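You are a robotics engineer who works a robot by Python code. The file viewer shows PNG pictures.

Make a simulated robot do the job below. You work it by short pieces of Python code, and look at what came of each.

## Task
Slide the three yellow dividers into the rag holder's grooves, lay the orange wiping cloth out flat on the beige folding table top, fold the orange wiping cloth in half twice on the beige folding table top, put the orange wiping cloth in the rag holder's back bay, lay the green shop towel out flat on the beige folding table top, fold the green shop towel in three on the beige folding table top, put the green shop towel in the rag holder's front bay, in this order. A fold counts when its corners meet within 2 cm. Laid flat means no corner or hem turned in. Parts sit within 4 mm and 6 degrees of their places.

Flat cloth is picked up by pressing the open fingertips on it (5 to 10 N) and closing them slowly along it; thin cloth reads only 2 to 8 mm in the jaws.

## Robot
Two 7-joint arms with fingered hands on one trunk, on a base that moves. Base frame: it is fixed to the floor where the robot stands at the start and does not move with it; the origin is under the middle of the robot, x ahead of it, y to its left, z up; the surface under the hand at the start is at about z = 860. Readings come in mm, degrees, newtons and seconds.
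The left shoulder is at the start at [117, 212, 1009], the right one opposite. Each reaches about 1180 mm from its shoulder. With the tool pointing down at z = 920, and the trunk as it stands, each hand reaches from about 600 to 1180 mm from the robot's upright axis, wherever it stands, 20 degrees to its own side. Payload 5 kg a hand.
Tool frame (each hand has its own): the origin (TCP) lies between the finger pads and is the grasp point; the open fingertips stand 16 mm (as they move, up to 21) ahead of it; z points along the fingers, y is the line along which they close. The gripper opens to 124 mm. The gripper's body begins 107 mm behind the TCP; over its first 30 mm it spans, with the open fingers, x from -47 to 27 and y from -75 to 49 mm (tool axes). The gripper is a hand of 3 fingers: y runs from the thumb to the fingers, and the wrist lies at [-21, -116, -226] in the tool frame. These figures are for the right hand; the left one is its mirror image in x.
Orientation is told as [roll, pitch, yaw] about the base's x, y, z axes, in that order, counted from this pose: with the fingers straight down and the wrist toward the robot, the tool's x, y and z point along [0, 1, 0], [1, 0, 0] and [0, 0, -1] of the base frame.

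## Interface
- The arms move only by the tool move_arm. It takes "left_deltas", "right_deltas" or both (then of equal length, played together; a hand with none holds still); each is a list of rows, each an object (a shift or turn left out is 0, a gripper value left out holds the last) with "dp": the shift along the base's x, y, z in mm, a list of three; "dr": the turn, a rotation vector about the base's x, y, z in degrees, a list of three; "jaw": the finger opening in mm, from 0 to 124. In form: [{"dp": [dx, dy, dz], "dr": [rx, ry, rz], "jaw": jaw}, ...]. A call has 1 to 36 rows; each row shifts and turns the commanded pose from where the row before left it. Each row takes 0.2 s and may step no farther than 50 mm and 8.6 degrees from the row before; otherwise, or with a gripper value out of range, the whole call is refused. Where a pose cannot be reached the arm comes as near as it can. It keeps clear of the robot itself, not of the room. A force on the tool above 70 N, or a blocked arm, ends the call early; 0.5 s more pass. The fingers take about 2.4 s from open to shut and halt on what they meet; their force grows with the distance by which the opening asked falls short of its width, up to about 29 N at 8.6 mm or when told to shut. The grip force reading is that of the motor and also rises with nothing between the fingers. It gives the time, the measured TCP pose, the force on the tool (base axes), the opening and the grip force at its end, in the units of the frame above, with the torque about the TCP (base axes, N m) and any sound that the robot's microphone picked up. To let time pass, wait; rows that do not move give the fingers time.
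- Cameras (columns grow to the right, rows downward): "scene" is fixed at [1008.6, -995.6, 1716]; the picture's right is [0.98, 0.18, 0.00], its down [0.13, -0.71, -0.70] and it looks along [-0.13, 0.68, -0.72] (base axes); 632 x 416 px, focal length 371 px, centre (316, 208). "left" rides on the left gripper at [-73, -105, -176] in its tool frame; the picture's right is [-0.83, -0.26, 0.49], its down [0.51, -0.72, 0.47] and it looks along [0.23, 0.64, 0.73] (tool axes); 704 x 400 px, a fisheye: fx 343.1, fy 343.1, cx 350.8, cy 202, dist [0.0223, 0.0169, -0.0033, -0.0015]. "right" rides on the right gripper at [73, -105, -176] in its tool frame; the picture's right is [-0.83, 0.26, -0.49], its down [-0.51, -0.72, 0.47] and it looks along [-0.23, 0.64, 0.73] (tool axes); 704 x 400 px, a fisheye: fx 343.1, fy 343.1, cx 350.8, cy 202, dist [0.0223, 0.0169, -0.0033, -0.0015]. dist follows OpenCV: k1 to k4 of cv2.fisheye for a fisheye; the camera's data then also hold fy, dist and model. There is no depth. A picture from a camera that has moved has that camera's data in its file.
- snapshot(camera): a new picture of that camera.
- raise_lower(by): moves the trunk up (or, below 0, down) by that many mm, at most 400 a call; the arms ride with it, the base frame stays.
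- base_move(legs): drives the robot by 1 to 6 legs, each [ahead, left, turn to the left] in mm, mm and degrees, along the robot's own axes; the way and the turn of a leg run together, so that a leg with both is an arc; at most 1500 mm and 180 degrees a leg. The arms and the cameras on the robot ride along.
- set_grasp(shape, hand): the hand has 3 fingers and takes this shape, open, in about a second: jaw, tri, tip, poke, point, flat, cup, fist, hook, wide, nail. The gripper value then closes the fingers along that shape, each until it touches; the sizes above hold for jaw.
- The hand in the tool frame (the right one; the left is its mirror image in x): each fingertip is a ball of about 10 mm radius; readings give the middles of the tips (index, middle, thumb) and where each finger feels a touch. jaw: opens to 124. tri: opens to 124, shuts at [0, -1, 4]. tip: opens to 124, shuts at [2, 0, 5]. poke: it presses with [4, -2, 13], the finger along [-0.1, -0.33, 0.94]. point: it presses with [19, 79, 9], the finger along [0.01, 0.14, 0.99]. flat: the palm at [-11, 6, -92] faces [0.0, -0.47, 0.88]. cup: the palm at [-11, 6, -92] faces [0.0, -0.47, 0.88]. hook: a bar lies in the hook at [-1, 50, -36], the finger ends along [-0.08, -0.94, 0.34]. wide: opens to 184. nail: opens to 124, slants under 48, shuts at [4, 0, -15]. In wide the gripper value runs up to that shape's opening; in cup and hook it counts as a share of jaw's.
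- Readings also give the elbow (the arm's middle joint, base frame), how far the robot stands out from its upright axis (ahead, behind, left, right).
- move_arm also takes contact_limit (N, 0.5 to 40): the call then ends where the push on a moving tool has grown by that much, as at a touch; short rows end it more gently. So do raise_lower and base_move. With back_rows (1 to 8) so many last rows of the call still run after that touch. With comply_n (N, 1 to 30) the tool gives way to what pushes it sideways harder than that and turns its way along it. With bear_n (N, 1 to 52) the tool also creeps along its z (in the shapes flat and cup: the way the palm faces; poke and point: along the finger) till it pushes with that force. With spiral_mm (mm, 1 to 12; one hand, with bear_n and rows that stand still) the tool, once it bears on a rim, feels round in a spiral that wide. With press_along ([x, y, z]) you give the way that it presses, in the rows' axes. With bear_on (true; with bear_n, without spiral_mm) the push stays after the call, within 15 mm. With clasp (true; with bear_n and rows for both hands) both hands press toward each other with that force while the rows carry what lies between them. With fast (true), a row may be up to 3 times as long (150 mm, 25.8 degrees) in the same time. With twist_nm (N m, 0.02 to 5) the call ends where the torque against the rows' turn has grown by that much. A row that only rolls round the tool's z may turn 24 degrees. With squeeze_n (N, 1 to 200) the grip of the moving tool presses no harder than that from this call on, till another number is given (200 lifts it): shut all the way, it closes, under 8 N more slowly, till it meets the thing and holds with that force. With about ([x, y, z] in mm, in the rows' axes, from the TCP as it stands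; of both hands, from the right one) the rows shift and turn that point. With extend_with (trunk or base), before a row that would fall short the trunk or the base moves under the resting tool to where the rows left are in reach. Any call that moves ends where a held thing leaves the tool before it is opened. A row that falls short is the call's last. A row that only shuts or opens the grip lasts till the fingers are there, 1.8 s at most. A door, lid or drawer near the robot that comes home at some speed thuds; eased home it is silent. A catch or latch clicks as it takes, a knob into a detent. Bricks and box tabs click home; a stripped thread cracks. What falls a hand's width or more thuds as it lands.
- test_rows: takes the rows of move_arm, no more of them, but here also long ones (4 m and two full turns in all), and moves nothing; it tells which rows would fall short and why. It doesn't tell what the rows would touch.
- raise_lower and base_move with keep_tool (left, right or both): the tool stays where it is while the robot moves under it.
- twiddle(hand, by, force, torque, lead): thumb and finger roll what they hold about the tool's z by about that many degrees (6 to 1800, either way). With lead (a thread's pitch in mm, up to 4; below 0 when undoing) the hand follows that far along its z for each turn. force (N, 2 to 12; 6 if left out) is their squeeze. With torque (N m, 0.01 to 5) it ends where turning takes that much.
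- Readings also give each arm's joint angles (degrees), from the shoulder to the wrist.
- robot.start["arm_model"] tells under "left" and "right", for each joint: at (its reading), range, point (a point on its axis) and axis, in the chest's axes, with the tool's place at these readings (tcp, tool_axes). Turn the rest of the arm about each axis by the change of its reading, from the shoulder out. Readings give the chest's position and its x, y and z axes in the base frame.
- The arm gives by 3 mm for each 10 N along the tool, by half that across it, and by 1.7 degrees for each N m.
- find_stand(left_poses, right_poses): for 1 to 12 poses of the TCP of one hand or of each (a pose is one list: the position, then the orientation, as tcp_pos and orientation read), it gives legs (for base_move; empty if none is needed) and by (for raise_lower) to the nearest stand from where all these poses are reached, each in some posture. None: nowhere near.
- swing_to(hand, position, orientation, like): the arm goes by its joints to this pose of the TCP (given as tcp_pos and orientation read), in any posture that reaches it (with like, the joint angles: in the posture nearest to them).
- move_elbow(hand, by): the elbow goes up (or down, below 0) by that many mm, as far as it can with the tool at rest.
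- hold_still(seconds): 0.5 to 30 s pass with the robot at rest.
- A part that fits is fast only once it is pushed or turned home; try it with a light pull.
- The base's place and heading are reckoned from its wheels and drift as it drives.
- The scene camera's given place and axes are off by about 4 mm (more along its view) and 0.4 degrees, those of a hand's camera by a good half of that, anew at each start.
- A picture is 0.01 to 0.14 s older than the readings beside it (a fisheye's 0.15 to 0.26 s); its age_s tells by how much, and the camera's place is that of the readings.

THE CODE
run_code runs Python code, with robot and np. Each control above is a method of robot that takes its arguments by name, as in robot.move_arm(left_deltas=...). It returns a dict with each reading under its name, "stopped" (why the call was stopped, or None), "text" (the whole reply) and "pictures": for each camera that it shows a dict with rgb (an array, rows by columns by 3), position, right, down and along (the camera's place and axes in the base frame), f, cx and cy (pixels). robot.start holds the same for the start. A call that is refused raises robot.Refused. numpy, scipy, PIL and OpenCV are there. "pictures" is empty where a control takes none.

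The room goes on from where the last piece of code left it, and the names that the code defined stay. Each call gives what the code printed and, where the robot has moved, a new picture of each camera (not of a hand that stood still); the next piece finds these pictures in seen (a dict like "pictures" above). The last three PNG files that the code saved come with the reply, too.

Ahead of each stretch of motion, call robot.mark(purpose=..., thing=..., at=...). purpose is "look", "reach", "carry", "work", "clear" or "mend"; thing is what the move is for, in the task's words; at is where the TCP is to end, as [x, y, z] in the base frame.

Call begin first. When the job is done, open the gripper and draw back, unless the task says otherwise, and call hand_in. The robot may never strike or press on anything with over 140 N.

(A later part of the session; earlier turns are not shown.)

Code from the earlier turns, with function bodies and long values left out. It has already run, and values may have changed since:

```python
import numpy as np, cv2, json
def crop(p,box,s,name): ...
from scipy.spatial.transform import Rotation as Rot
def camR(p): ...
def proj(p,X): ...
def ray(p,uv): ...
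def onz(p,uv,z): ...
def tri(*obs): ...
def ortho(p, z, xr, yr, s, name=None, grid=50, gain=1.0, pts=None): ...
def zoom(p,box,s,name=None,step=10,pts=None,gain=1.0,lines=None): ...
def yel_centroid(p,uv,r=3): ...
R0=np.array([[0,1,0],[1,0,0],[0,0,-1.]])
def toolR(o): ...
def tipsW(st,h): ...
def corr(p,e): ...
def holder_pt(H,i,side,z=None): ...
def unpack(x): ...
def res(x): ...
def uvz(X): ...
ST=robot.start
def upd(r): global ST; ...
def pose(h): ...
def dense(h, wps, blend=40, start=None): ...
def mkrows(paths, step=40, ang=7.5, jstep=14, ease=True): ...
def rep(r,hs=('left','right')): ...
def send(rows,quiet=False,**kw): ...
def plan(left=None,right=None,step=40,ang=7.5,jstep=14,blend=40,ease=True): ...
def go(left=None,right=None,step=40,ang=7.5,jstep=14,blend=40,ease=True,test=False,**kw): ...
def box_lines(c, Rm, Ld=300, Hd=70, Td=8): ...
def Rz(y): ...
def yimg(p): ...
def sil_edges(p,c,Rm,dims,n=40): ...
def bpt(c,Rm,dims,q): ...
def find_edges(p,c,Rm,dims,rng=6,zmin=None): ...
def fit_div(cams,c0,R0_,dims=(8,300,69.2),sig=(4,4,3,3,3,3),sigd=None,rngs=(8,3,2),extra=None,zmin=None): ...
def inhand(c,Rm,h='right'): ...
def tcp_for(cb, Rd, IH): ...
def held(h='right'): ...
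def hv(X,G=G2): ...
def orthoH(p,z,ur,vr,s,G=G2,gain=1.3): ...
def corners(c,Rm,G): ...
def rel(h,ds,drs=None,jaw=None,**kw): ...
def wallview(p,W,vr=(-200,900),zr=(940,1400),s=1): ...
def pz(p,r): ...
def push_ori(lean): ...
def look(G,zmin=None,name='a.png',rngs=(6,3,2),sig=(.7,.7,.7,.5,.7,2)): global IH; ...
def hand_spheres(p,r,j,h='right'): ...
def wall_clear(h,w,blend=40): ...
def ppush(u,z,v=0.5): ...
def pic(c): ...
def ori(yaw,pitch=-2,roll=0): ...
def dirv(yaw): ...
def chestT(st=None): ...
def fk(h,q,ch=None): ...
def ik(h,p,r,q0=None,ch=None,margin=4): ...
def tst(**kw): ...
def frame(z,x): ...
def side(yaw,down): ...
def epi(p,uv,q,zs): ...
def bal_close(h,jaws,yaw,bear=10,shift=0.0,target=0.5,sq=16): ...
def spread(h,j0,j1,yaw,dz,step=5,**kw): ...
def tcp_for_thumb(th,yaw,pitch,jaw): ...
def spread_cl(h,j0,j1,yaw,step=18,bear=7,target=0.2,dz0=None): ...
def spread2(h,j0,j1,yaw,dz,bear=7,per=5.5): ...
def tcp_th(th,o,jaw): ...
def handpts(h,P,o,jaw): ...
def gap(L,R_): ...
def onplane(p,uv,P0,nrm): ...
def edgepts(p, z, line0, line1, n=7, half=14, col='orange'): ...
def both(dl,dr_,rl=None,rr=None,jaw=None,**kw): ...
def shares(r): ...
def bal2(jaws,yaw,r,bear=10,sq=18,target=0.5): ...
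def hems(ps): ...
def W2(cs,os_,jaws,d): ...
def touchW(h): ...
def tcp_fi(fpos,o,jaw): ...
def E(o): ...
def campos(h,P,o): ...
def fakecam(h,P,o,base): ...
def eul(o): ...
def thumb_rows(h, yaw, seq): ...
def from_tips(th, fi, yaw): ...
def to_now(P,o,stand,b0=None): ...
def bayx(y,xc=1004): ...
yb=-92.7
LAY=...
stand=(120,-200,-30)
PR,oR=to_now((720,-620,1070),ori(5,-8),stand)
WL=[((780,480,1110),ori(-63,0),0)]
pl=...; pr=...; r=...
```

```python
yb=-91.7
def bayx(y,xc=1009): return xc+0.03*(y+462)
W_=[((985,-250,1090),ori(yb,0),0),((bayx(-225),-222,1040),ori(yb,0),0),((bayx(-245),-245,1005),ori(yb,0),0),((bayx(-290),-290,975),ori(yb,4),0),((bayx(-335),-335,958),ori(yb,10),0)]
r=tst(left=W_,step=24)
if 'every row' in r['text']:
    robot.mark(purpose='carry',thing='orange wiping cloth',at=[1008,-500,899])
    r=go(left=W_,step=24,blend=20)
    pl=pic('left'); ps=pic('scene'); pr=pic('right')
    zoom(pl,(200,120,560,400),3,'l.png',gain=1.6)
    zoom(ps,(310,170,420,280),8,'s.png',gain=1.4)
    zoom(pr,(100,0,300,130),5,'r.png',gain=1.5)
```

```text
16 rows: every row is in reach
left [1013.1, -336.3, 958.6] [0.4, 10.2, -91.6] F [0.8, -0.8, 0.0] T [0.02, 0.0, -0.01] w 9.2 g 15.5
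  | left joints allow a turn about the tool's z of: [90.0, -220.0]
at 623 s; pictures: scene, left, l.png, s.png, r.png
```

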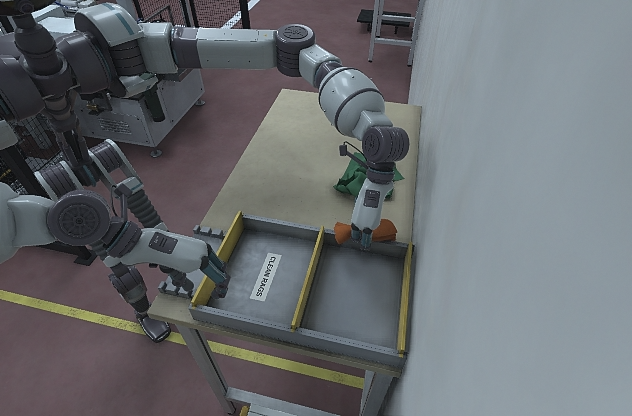

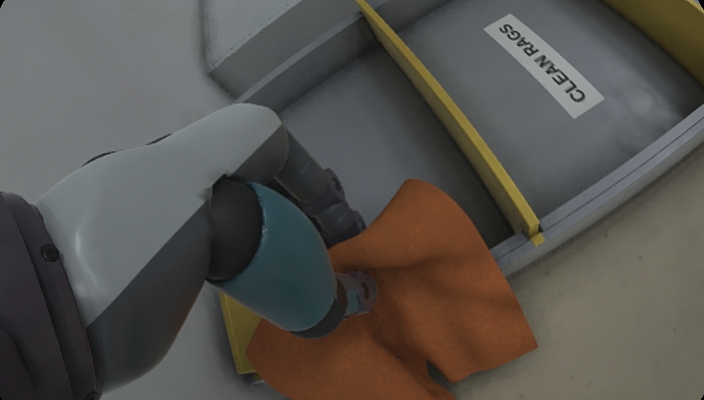

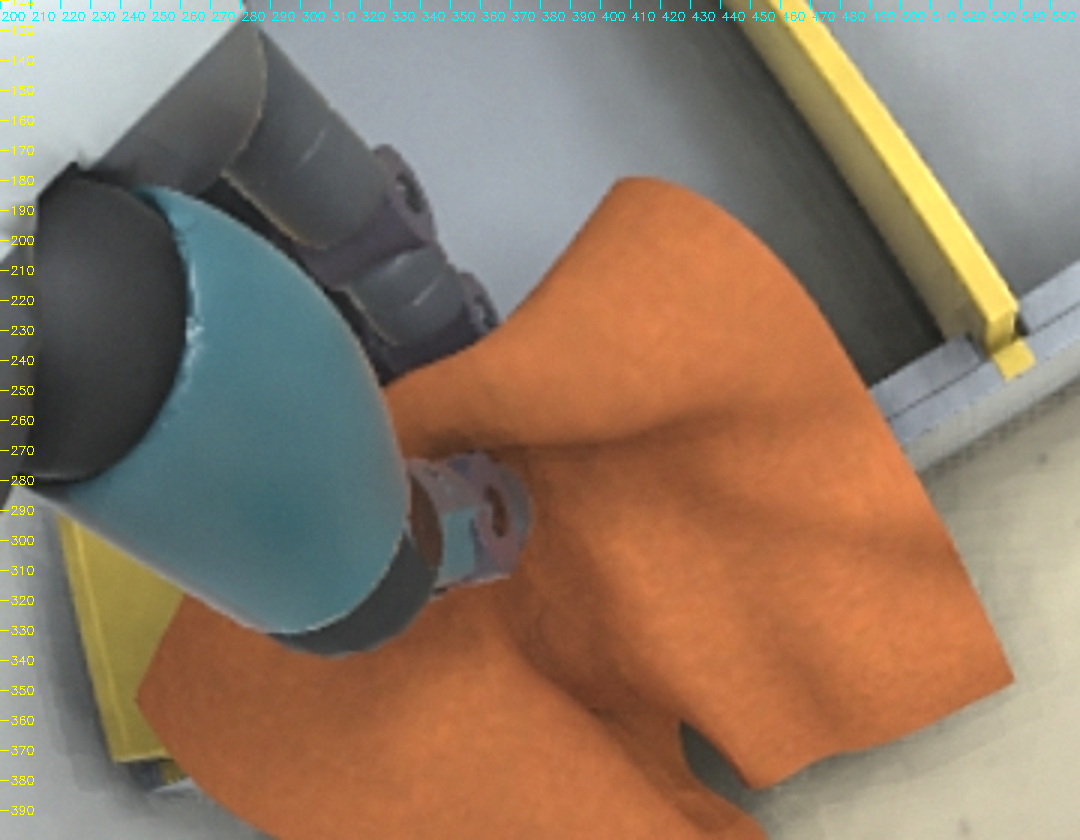

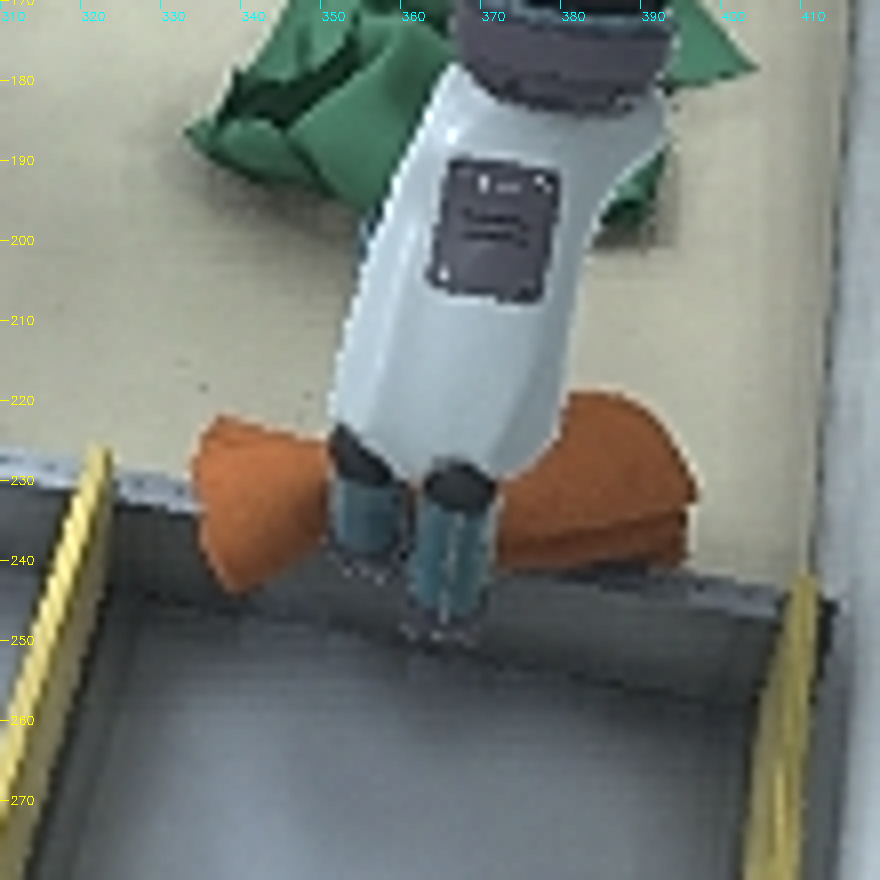

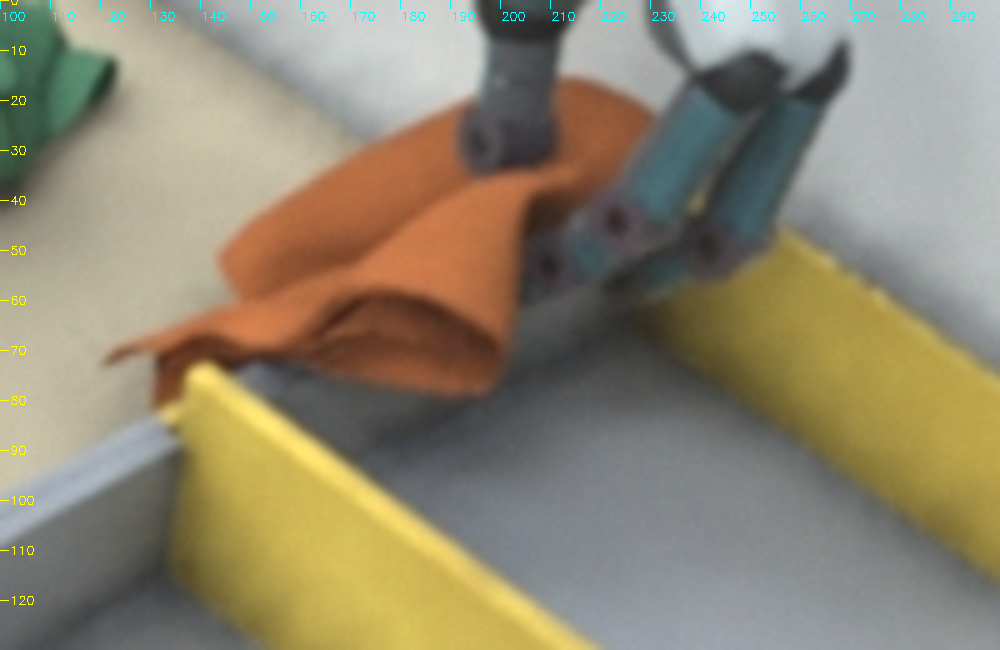

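```python
W_=[((bayx(-365),-365,942),ori(yb,18),0),((bayx(-400),-400,925),ori(yb,27),0)]
r=go(left=W_,step=16,blend=20)
pl=pic('left'); ps=pic('scene'); pr=pic('right')
zoom(pl,(200,120,560,400),3,'l.png',gain=1.6)
zoom(ps,(310,190,420,300),8,'s.png',gain=1.4)
zoom(pr,(120,10,320,150),5,'r.png',gain=1.5)
```

```text
left [1011.7, -400.7, 926.3] [-0.1, 26.9, -91.7] F [0.5, 0.4, 0.1] T [0.01, -0.01, 0.0] w 8.7 g 15.7
  | left joints allow a turn about the tool's z of: [40.0, -180.0]
at 625 s; pictures: scene, left, l.png, s.png, r.png
```

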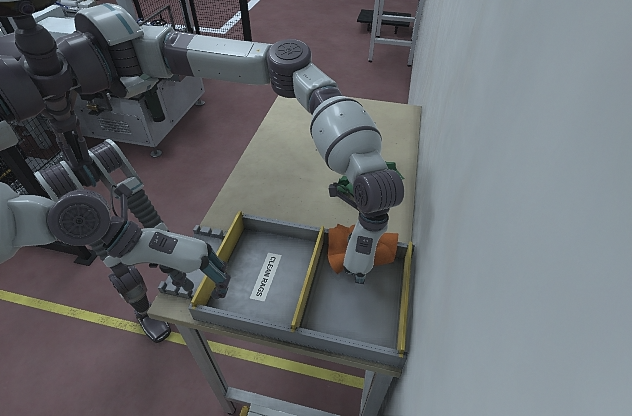

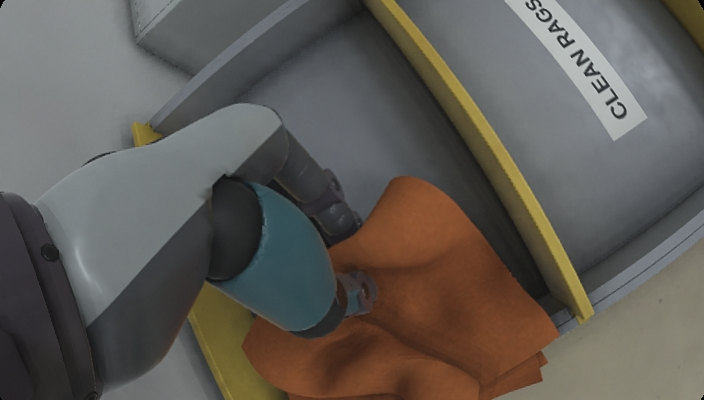

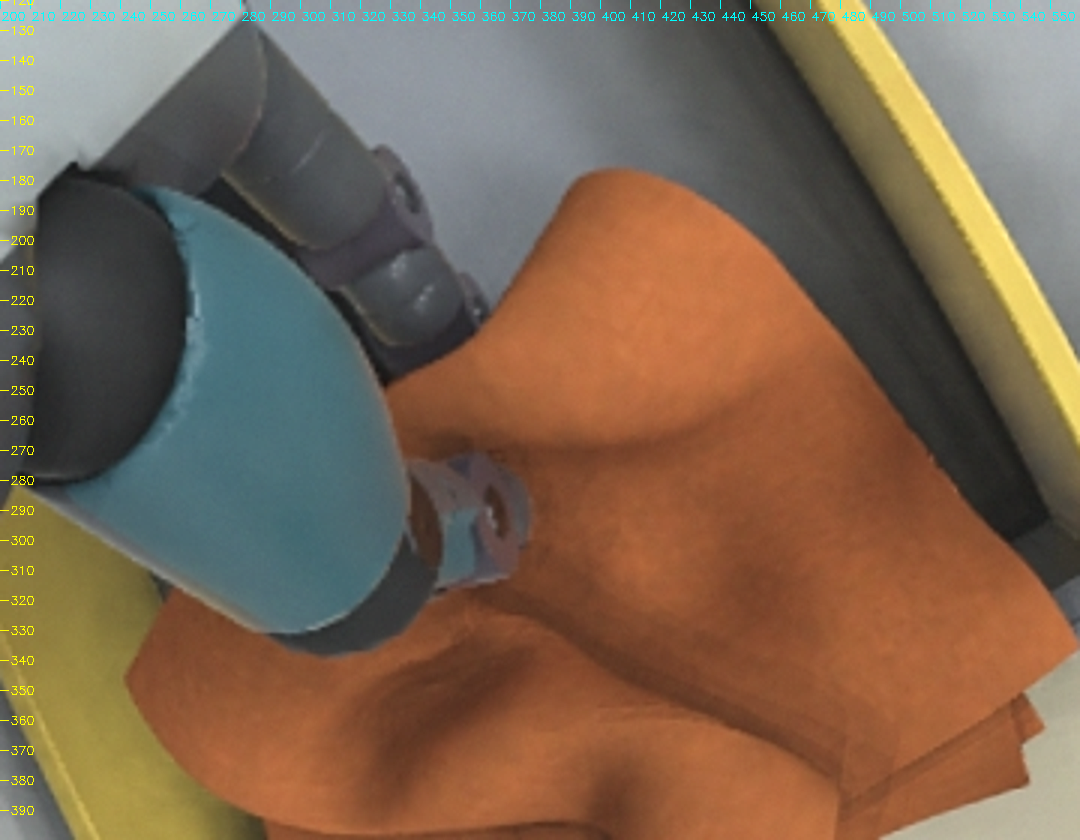

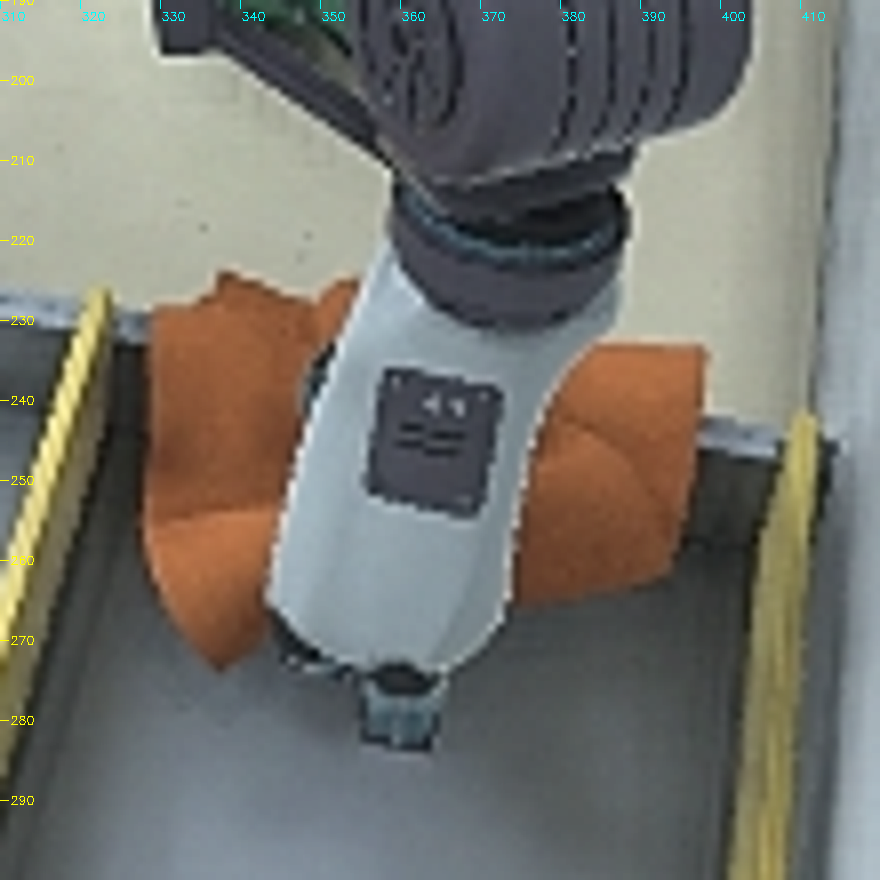

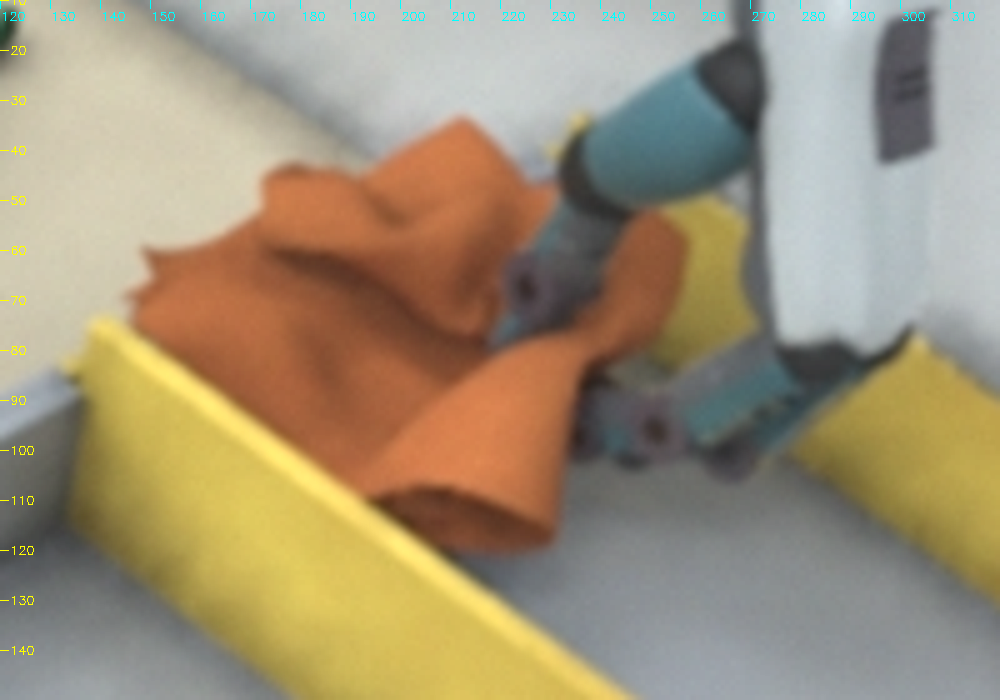

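```python
W_=[((bayx(-385),-385,985),ori(yb,38),0),((bayx(-330),-330,1060),ori(yb,44),0),((bayx(-260),-255,1075),ori(yb,44),0),((bayx(-225),-218,1062),ori(yb,25),0)]
r=tst(left=W_,step=30)
if 'every row' in r['text']:
    robot.mark(purpose='mend',thing='orange wiping cloth',at=[1016,-218,1062])
    r=go(left=W_,step=30,blend=25)
    r=robot.hold_still(seconds=0.5); upd(r)
    pl=pic('left'); ps=pic('scene'); pr=pic('right')
    zoom(pl,(200,120,560,400),3,'l.png',gain=1.6)
    zoom(ps,(320,140,430,250),8,'s.png',gain=1.4)
```

```text
12 rows: every row is in reach
left [1014.1, -217.3, 1060.9] [-0.2, 24.9, -92.0] F [-1.0, 0.1, -0.2] T [-0.01, -0.01, -0.02] w 8.7 g 15.5
  | left joints allow a turn about the tool's z of: [80.0, -190.0]
at 629 s; pictures: scene, left, l.png, s.png
```

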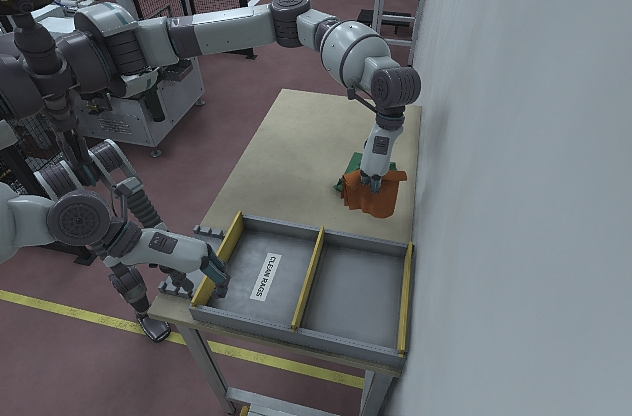

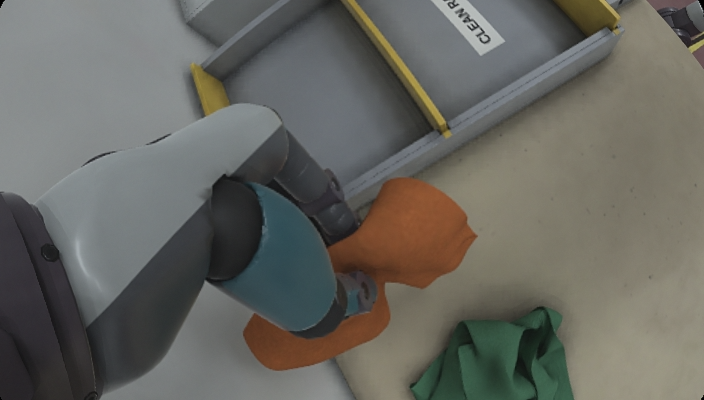

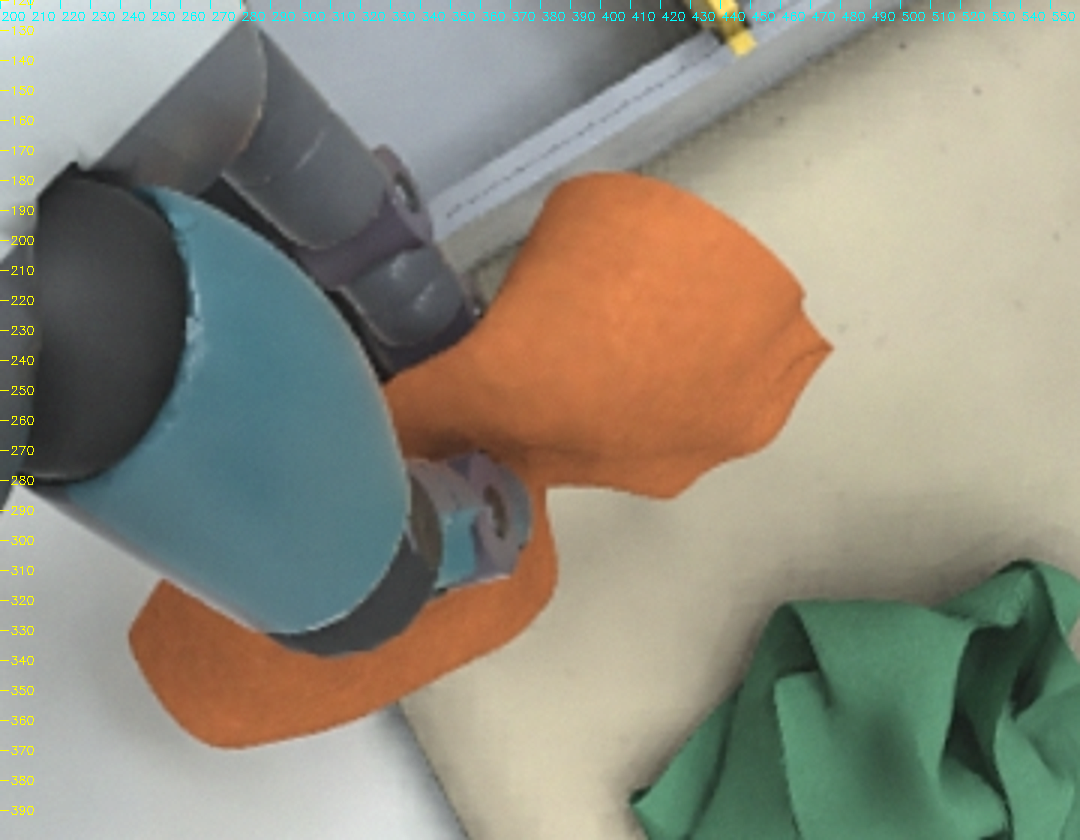

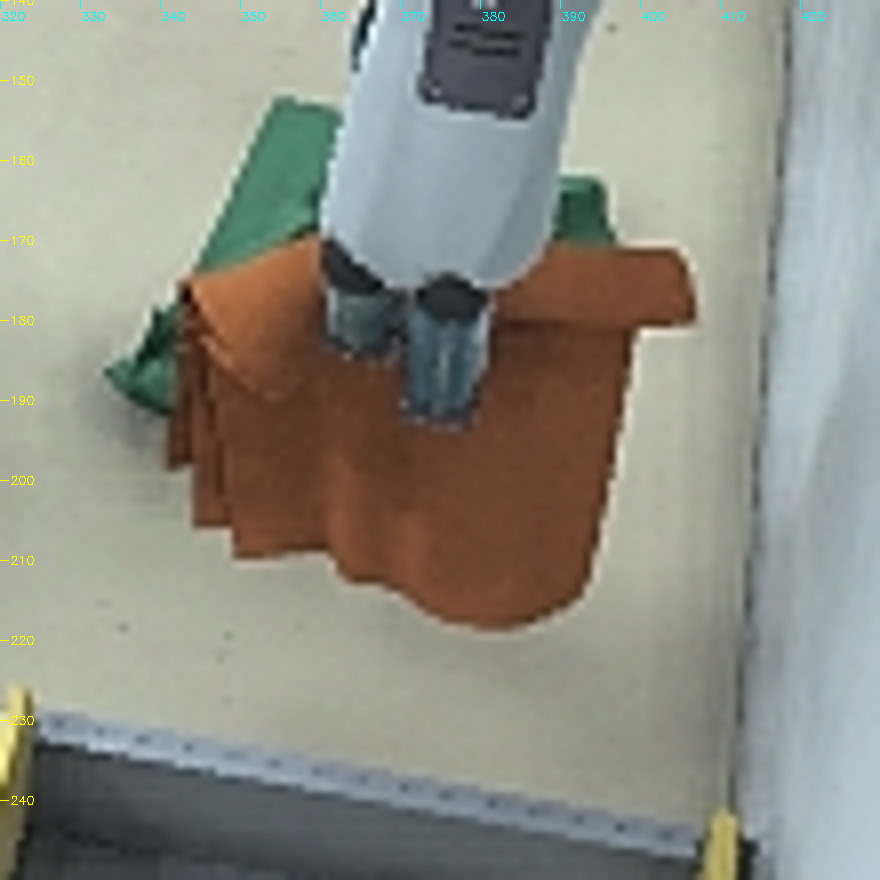

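```python
W_=[((1022,-218,1075),ori(-104,8,-24),0)]
PRr=(735,-520,1075)
r=tst(left=W_,right=[(PRr,ori(12,-10),44)],step=30,ang=6)
if 'every row' in r['text']:
    r=go(left=W_,right=[(PRr,ori(12,-10),44)],step=30,ang=6)
    r=robot.hold_still(seconds=0.6); upd(r)
    pl=pic('left'); ps=pic('scene'); pr=pic('right')
    zoom(pl,(200,120,560,400),3,'l.png',gain=1.6)
    zoom(ps,(320,140,430,250),8,'s.png',gain=1.4)
    zoom(pr,(120,0,340,130),5,'r.png',gain=1.5)
```

```text
7 rows: every row is in reach
STOPPED: stopped in row 7 (left hand): the arm was blocked (hand on something outside); the commanded pose is now the measured one
left [1006.5, -216.9, 1072.7] [-19.0, 11.8, -102.1] F [0.3, 0.2, -0.2] T [-0.01, -0.02, 0.01] w 8.7 g 16.0
right [730.5, -543.5, 1073.8] [-0.3, -9.3, 10.3] F [-0.8, 0.1, 0.0] T [-0.01, -0.01, 0.03] w 42.7 g 0.1
  | left joints allow a turn about the tool's z of: [30.0, -190.0] / right joints allow a turn about the tool's z of: [330.0, -20.0] / the left wrist leant on something, up to 35 N / stops so far: 1 / stopped in row 7 (left hand): the arm was blocked (hand on something outside); the commanded pose is now the measured one
at 632 s; pictures: scene, right, left, l.png, s.png, r.png
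```

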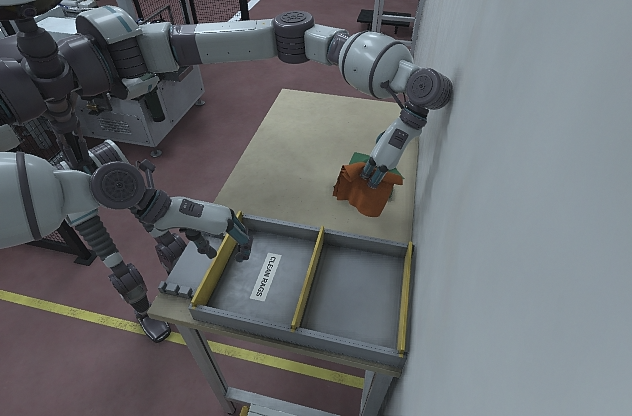

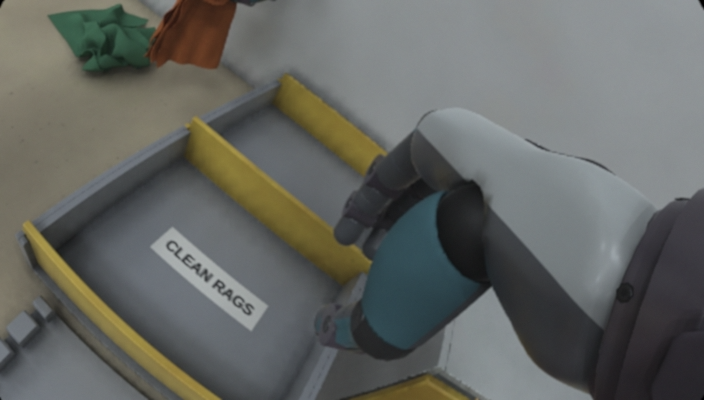

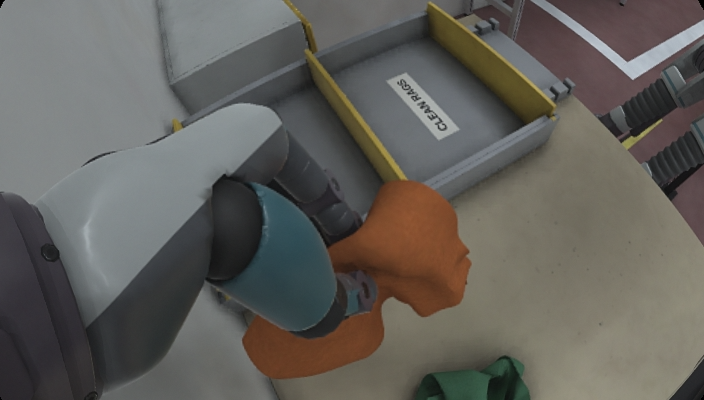

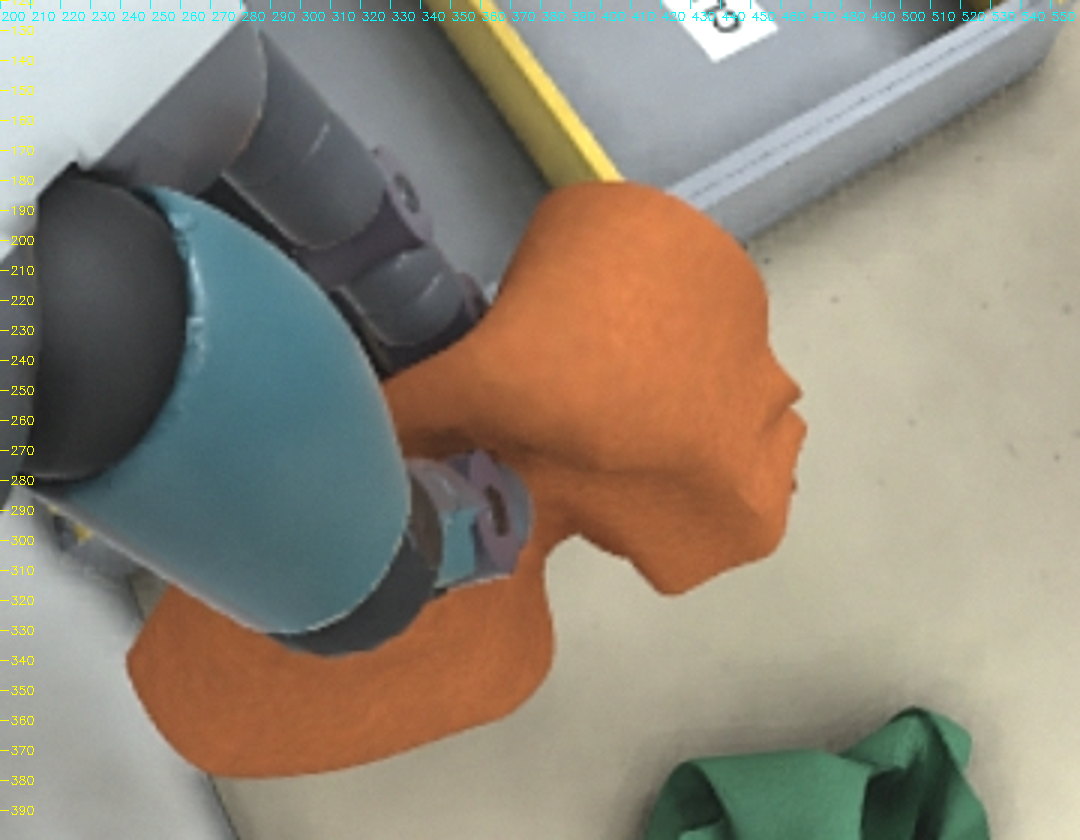

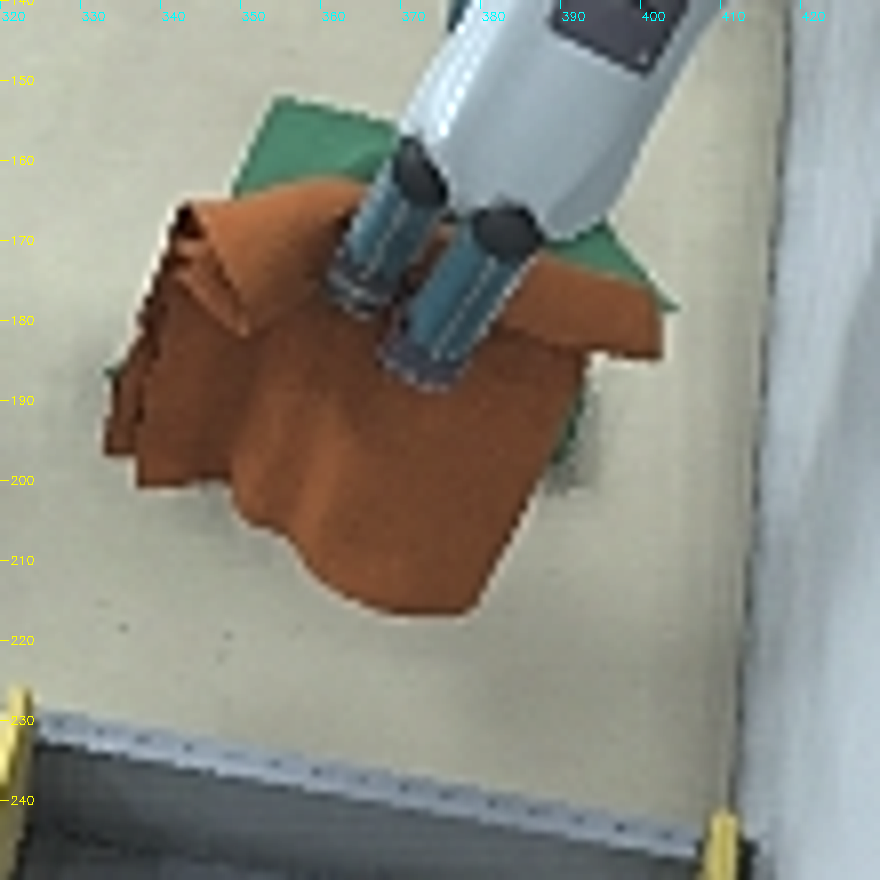

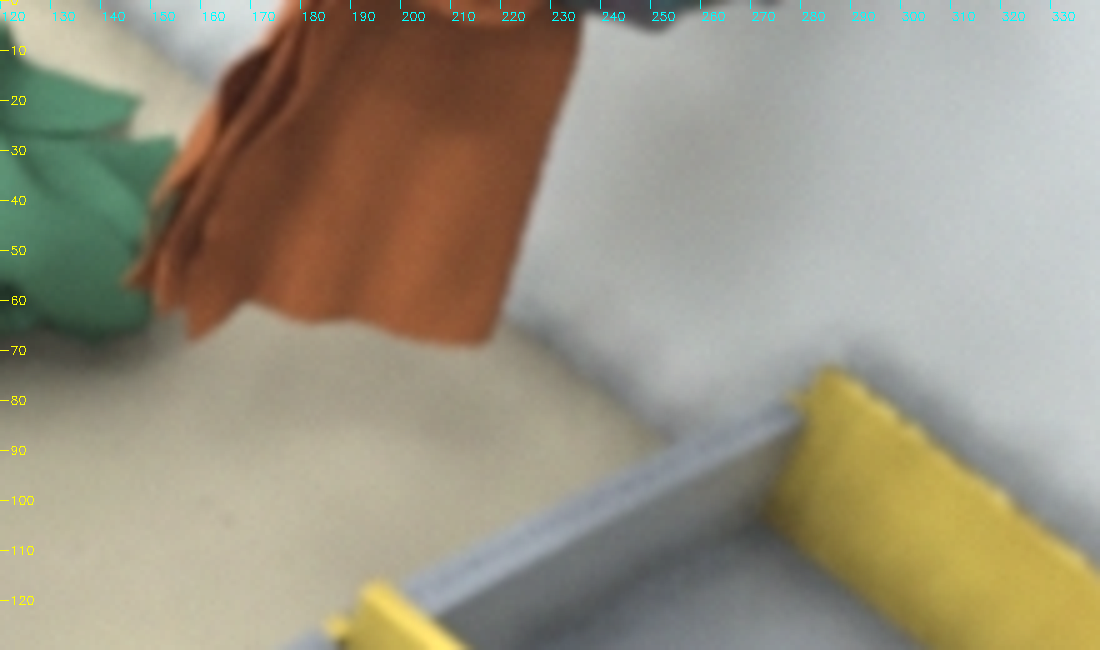

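```python
def wristW(h,P,o):
    M=o.as_matrix()@R0; s=1 if h=='right' else -1
    return np.array(P,float)+M@np.array([-21*s,-116,-226.])
print('wrist now',wristW('left',*pose('left')))
W_=[((1003,-235,1050),ori(-102,6,-6),0),((1008,-285,1018),ori(-102,4,-6),0),((1010,-335,1000),ori(-102,14,-8),0),((1010,-375,965),ori(-100,26,-8),0),((1010,-405,938),ori(-97,33,-6),0)]
for P,o,j in W_: print(wristW('left',P,o).round())
r=tst(left=W_,step=22)
if 'every row' in r['text']:
    robot.mark(purpose='carry',thing='orange wiping cloth',at=[1008,-500,899])
    r=go(left=W_,step=22,blend=20)
    pl=pic('left'); ps=pic('scene'); pr=pic('right')
    zoom(pl,(200,120,560,400),3,'l.png',gain=1.6)
    zoom(ps,(310,190,420,300),8,'s.png',gain=1.4)
    zoom(pr,(170,30,370,170),5,'r.png',gain=1.5)
```

```text
wrist now [1114.4 -167.  1298.1]
[1066. -154. 1283.]
[1072. -196. 1248.]
[1073. -288. 1242.]
[1063. -377. 1214.]
[1051. -434. 1188.]
13 rows: every row is in reach
left [1009.9, -405.3, 937.5] [-5.9, 33.1, -96.8] F [-0.1, 0.3, 0.6] T [0.02, -0.01, 0.0] w 8.6 g 16.1
  | left joints allow a turn about the tool's z of: [30.0, -170.0] / stops so far: 1
at 636 s; pictures: scene, left, l.png, s.png, r.png
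```

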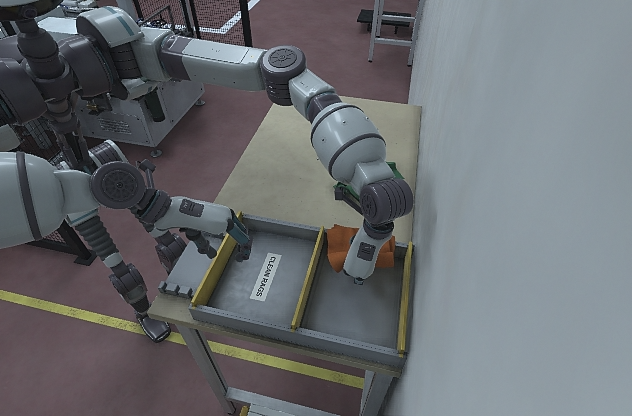

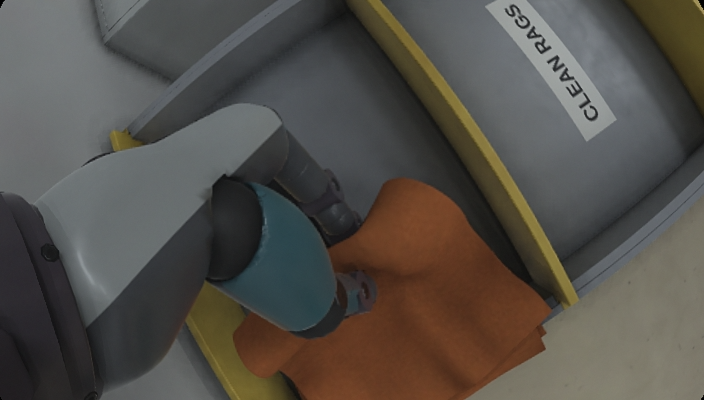

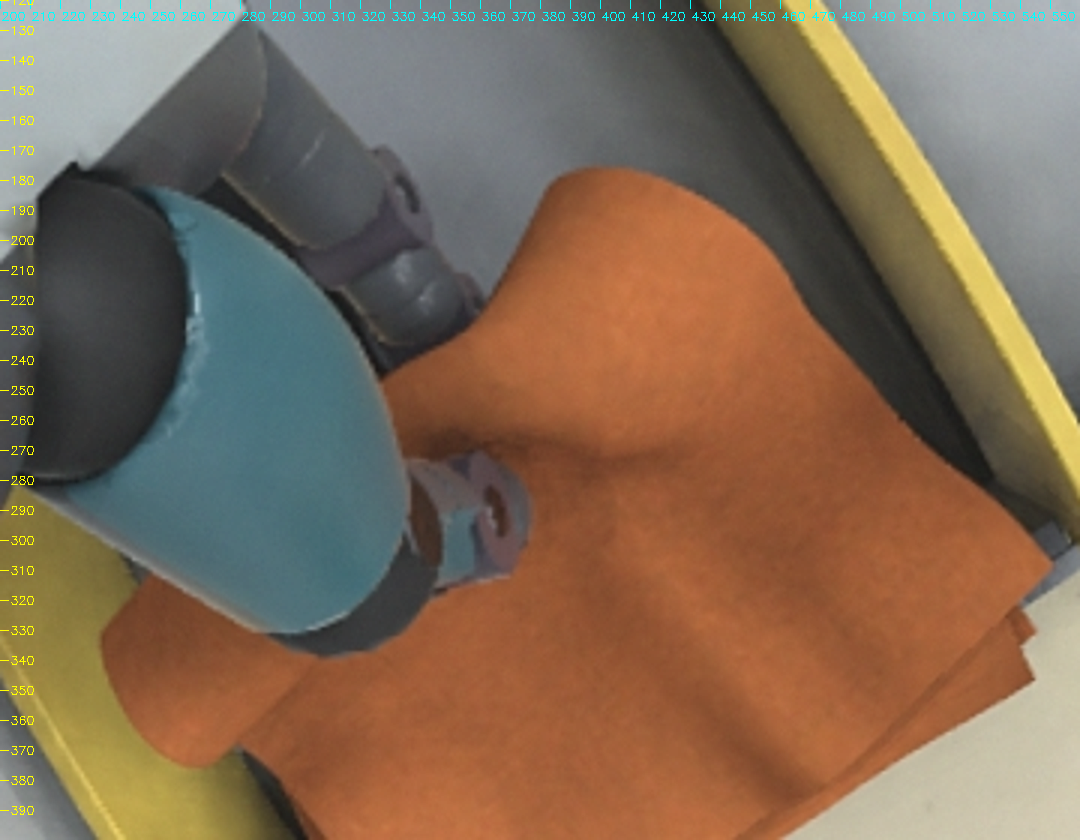

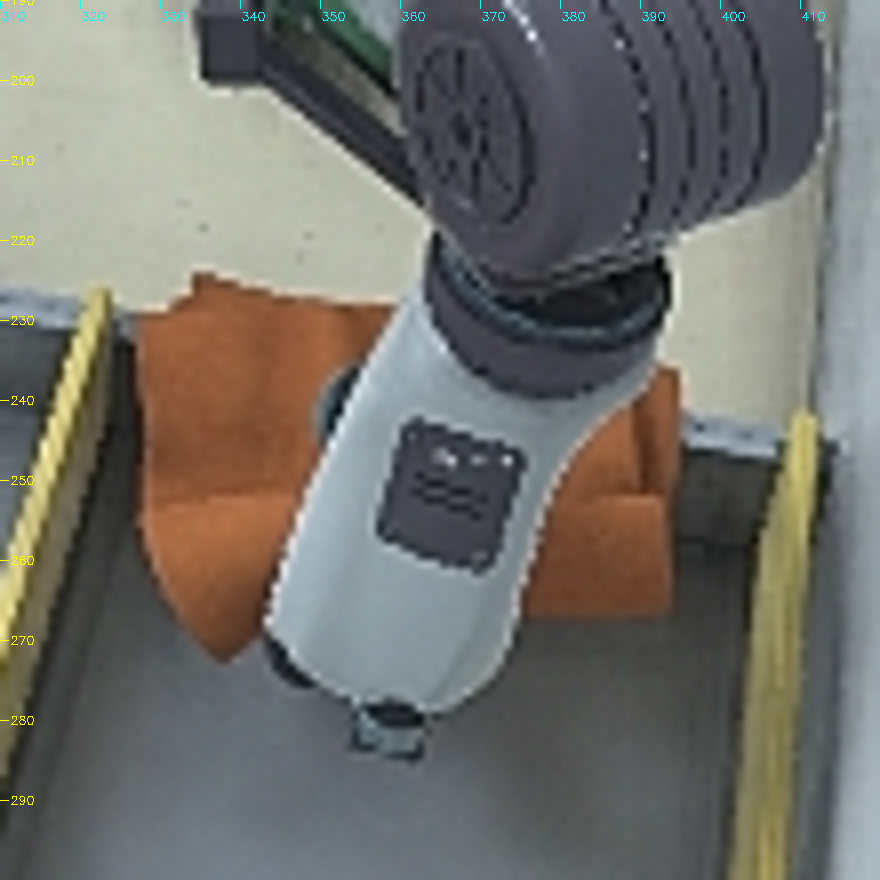

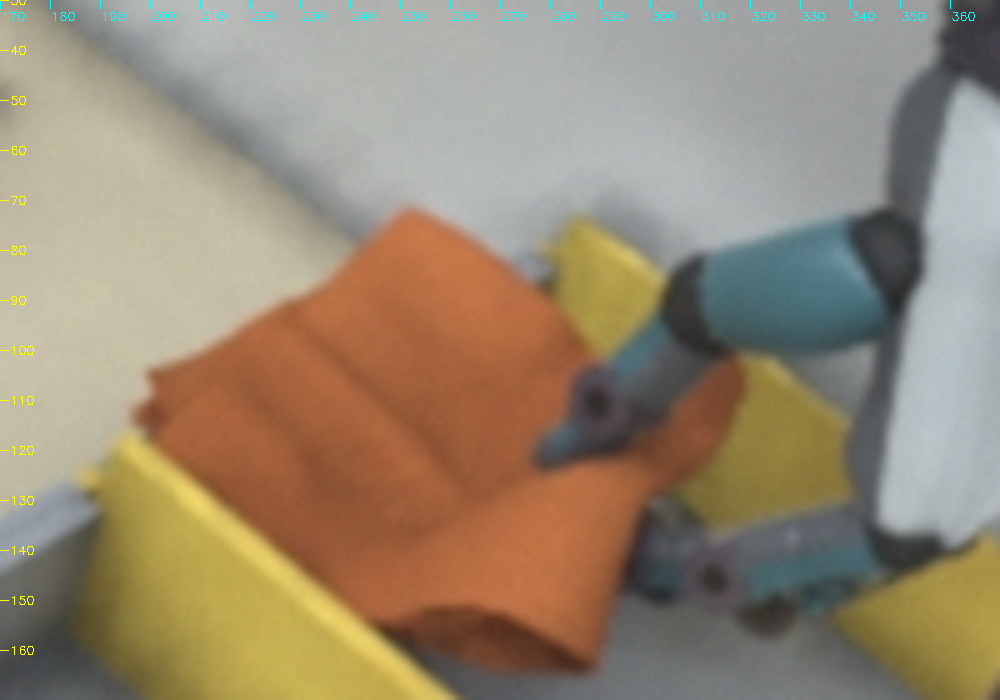

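```python
W_=[((1013,-440,918),ori(-94,35,-3),0),((1014,-470,905),ori(yb,36,0),0),((1014,-490,902),ori(yb,36,0),0)]
r=tst(left=W_,step=16)
if 'every row' in r['text']:
    r=go(left=W_,step=16,blend=20)
    r=robot.hold_still(seconds=0.5); upd(r)
    pl=pic('left'); ps=pic('scene'); pr=pic('right')
    zoom(pl,(200,120,600,400),3,'l.png',gain=1.6)
    zoom(ps,(300,210,420,330),8,'s.png',gain=1.4)
    zoom(pr,(190,70,390,210),5,'r.png',gain=1.5)
```

```text
8 rows: every row is in reach
left [1014.3, -489.6, 905.3] [-0.3, 35.7, -92.2] F [0.0, -0.5, -0.7] T [-0.02, -0.03, 0.01] w 8.6 g 16.4
  | left joints allow a turn about the tool's z of: [10.0, -90.0] / stops so far: 1
at 639 s; pictures: scene, left, l.png, s.png, r.png
```

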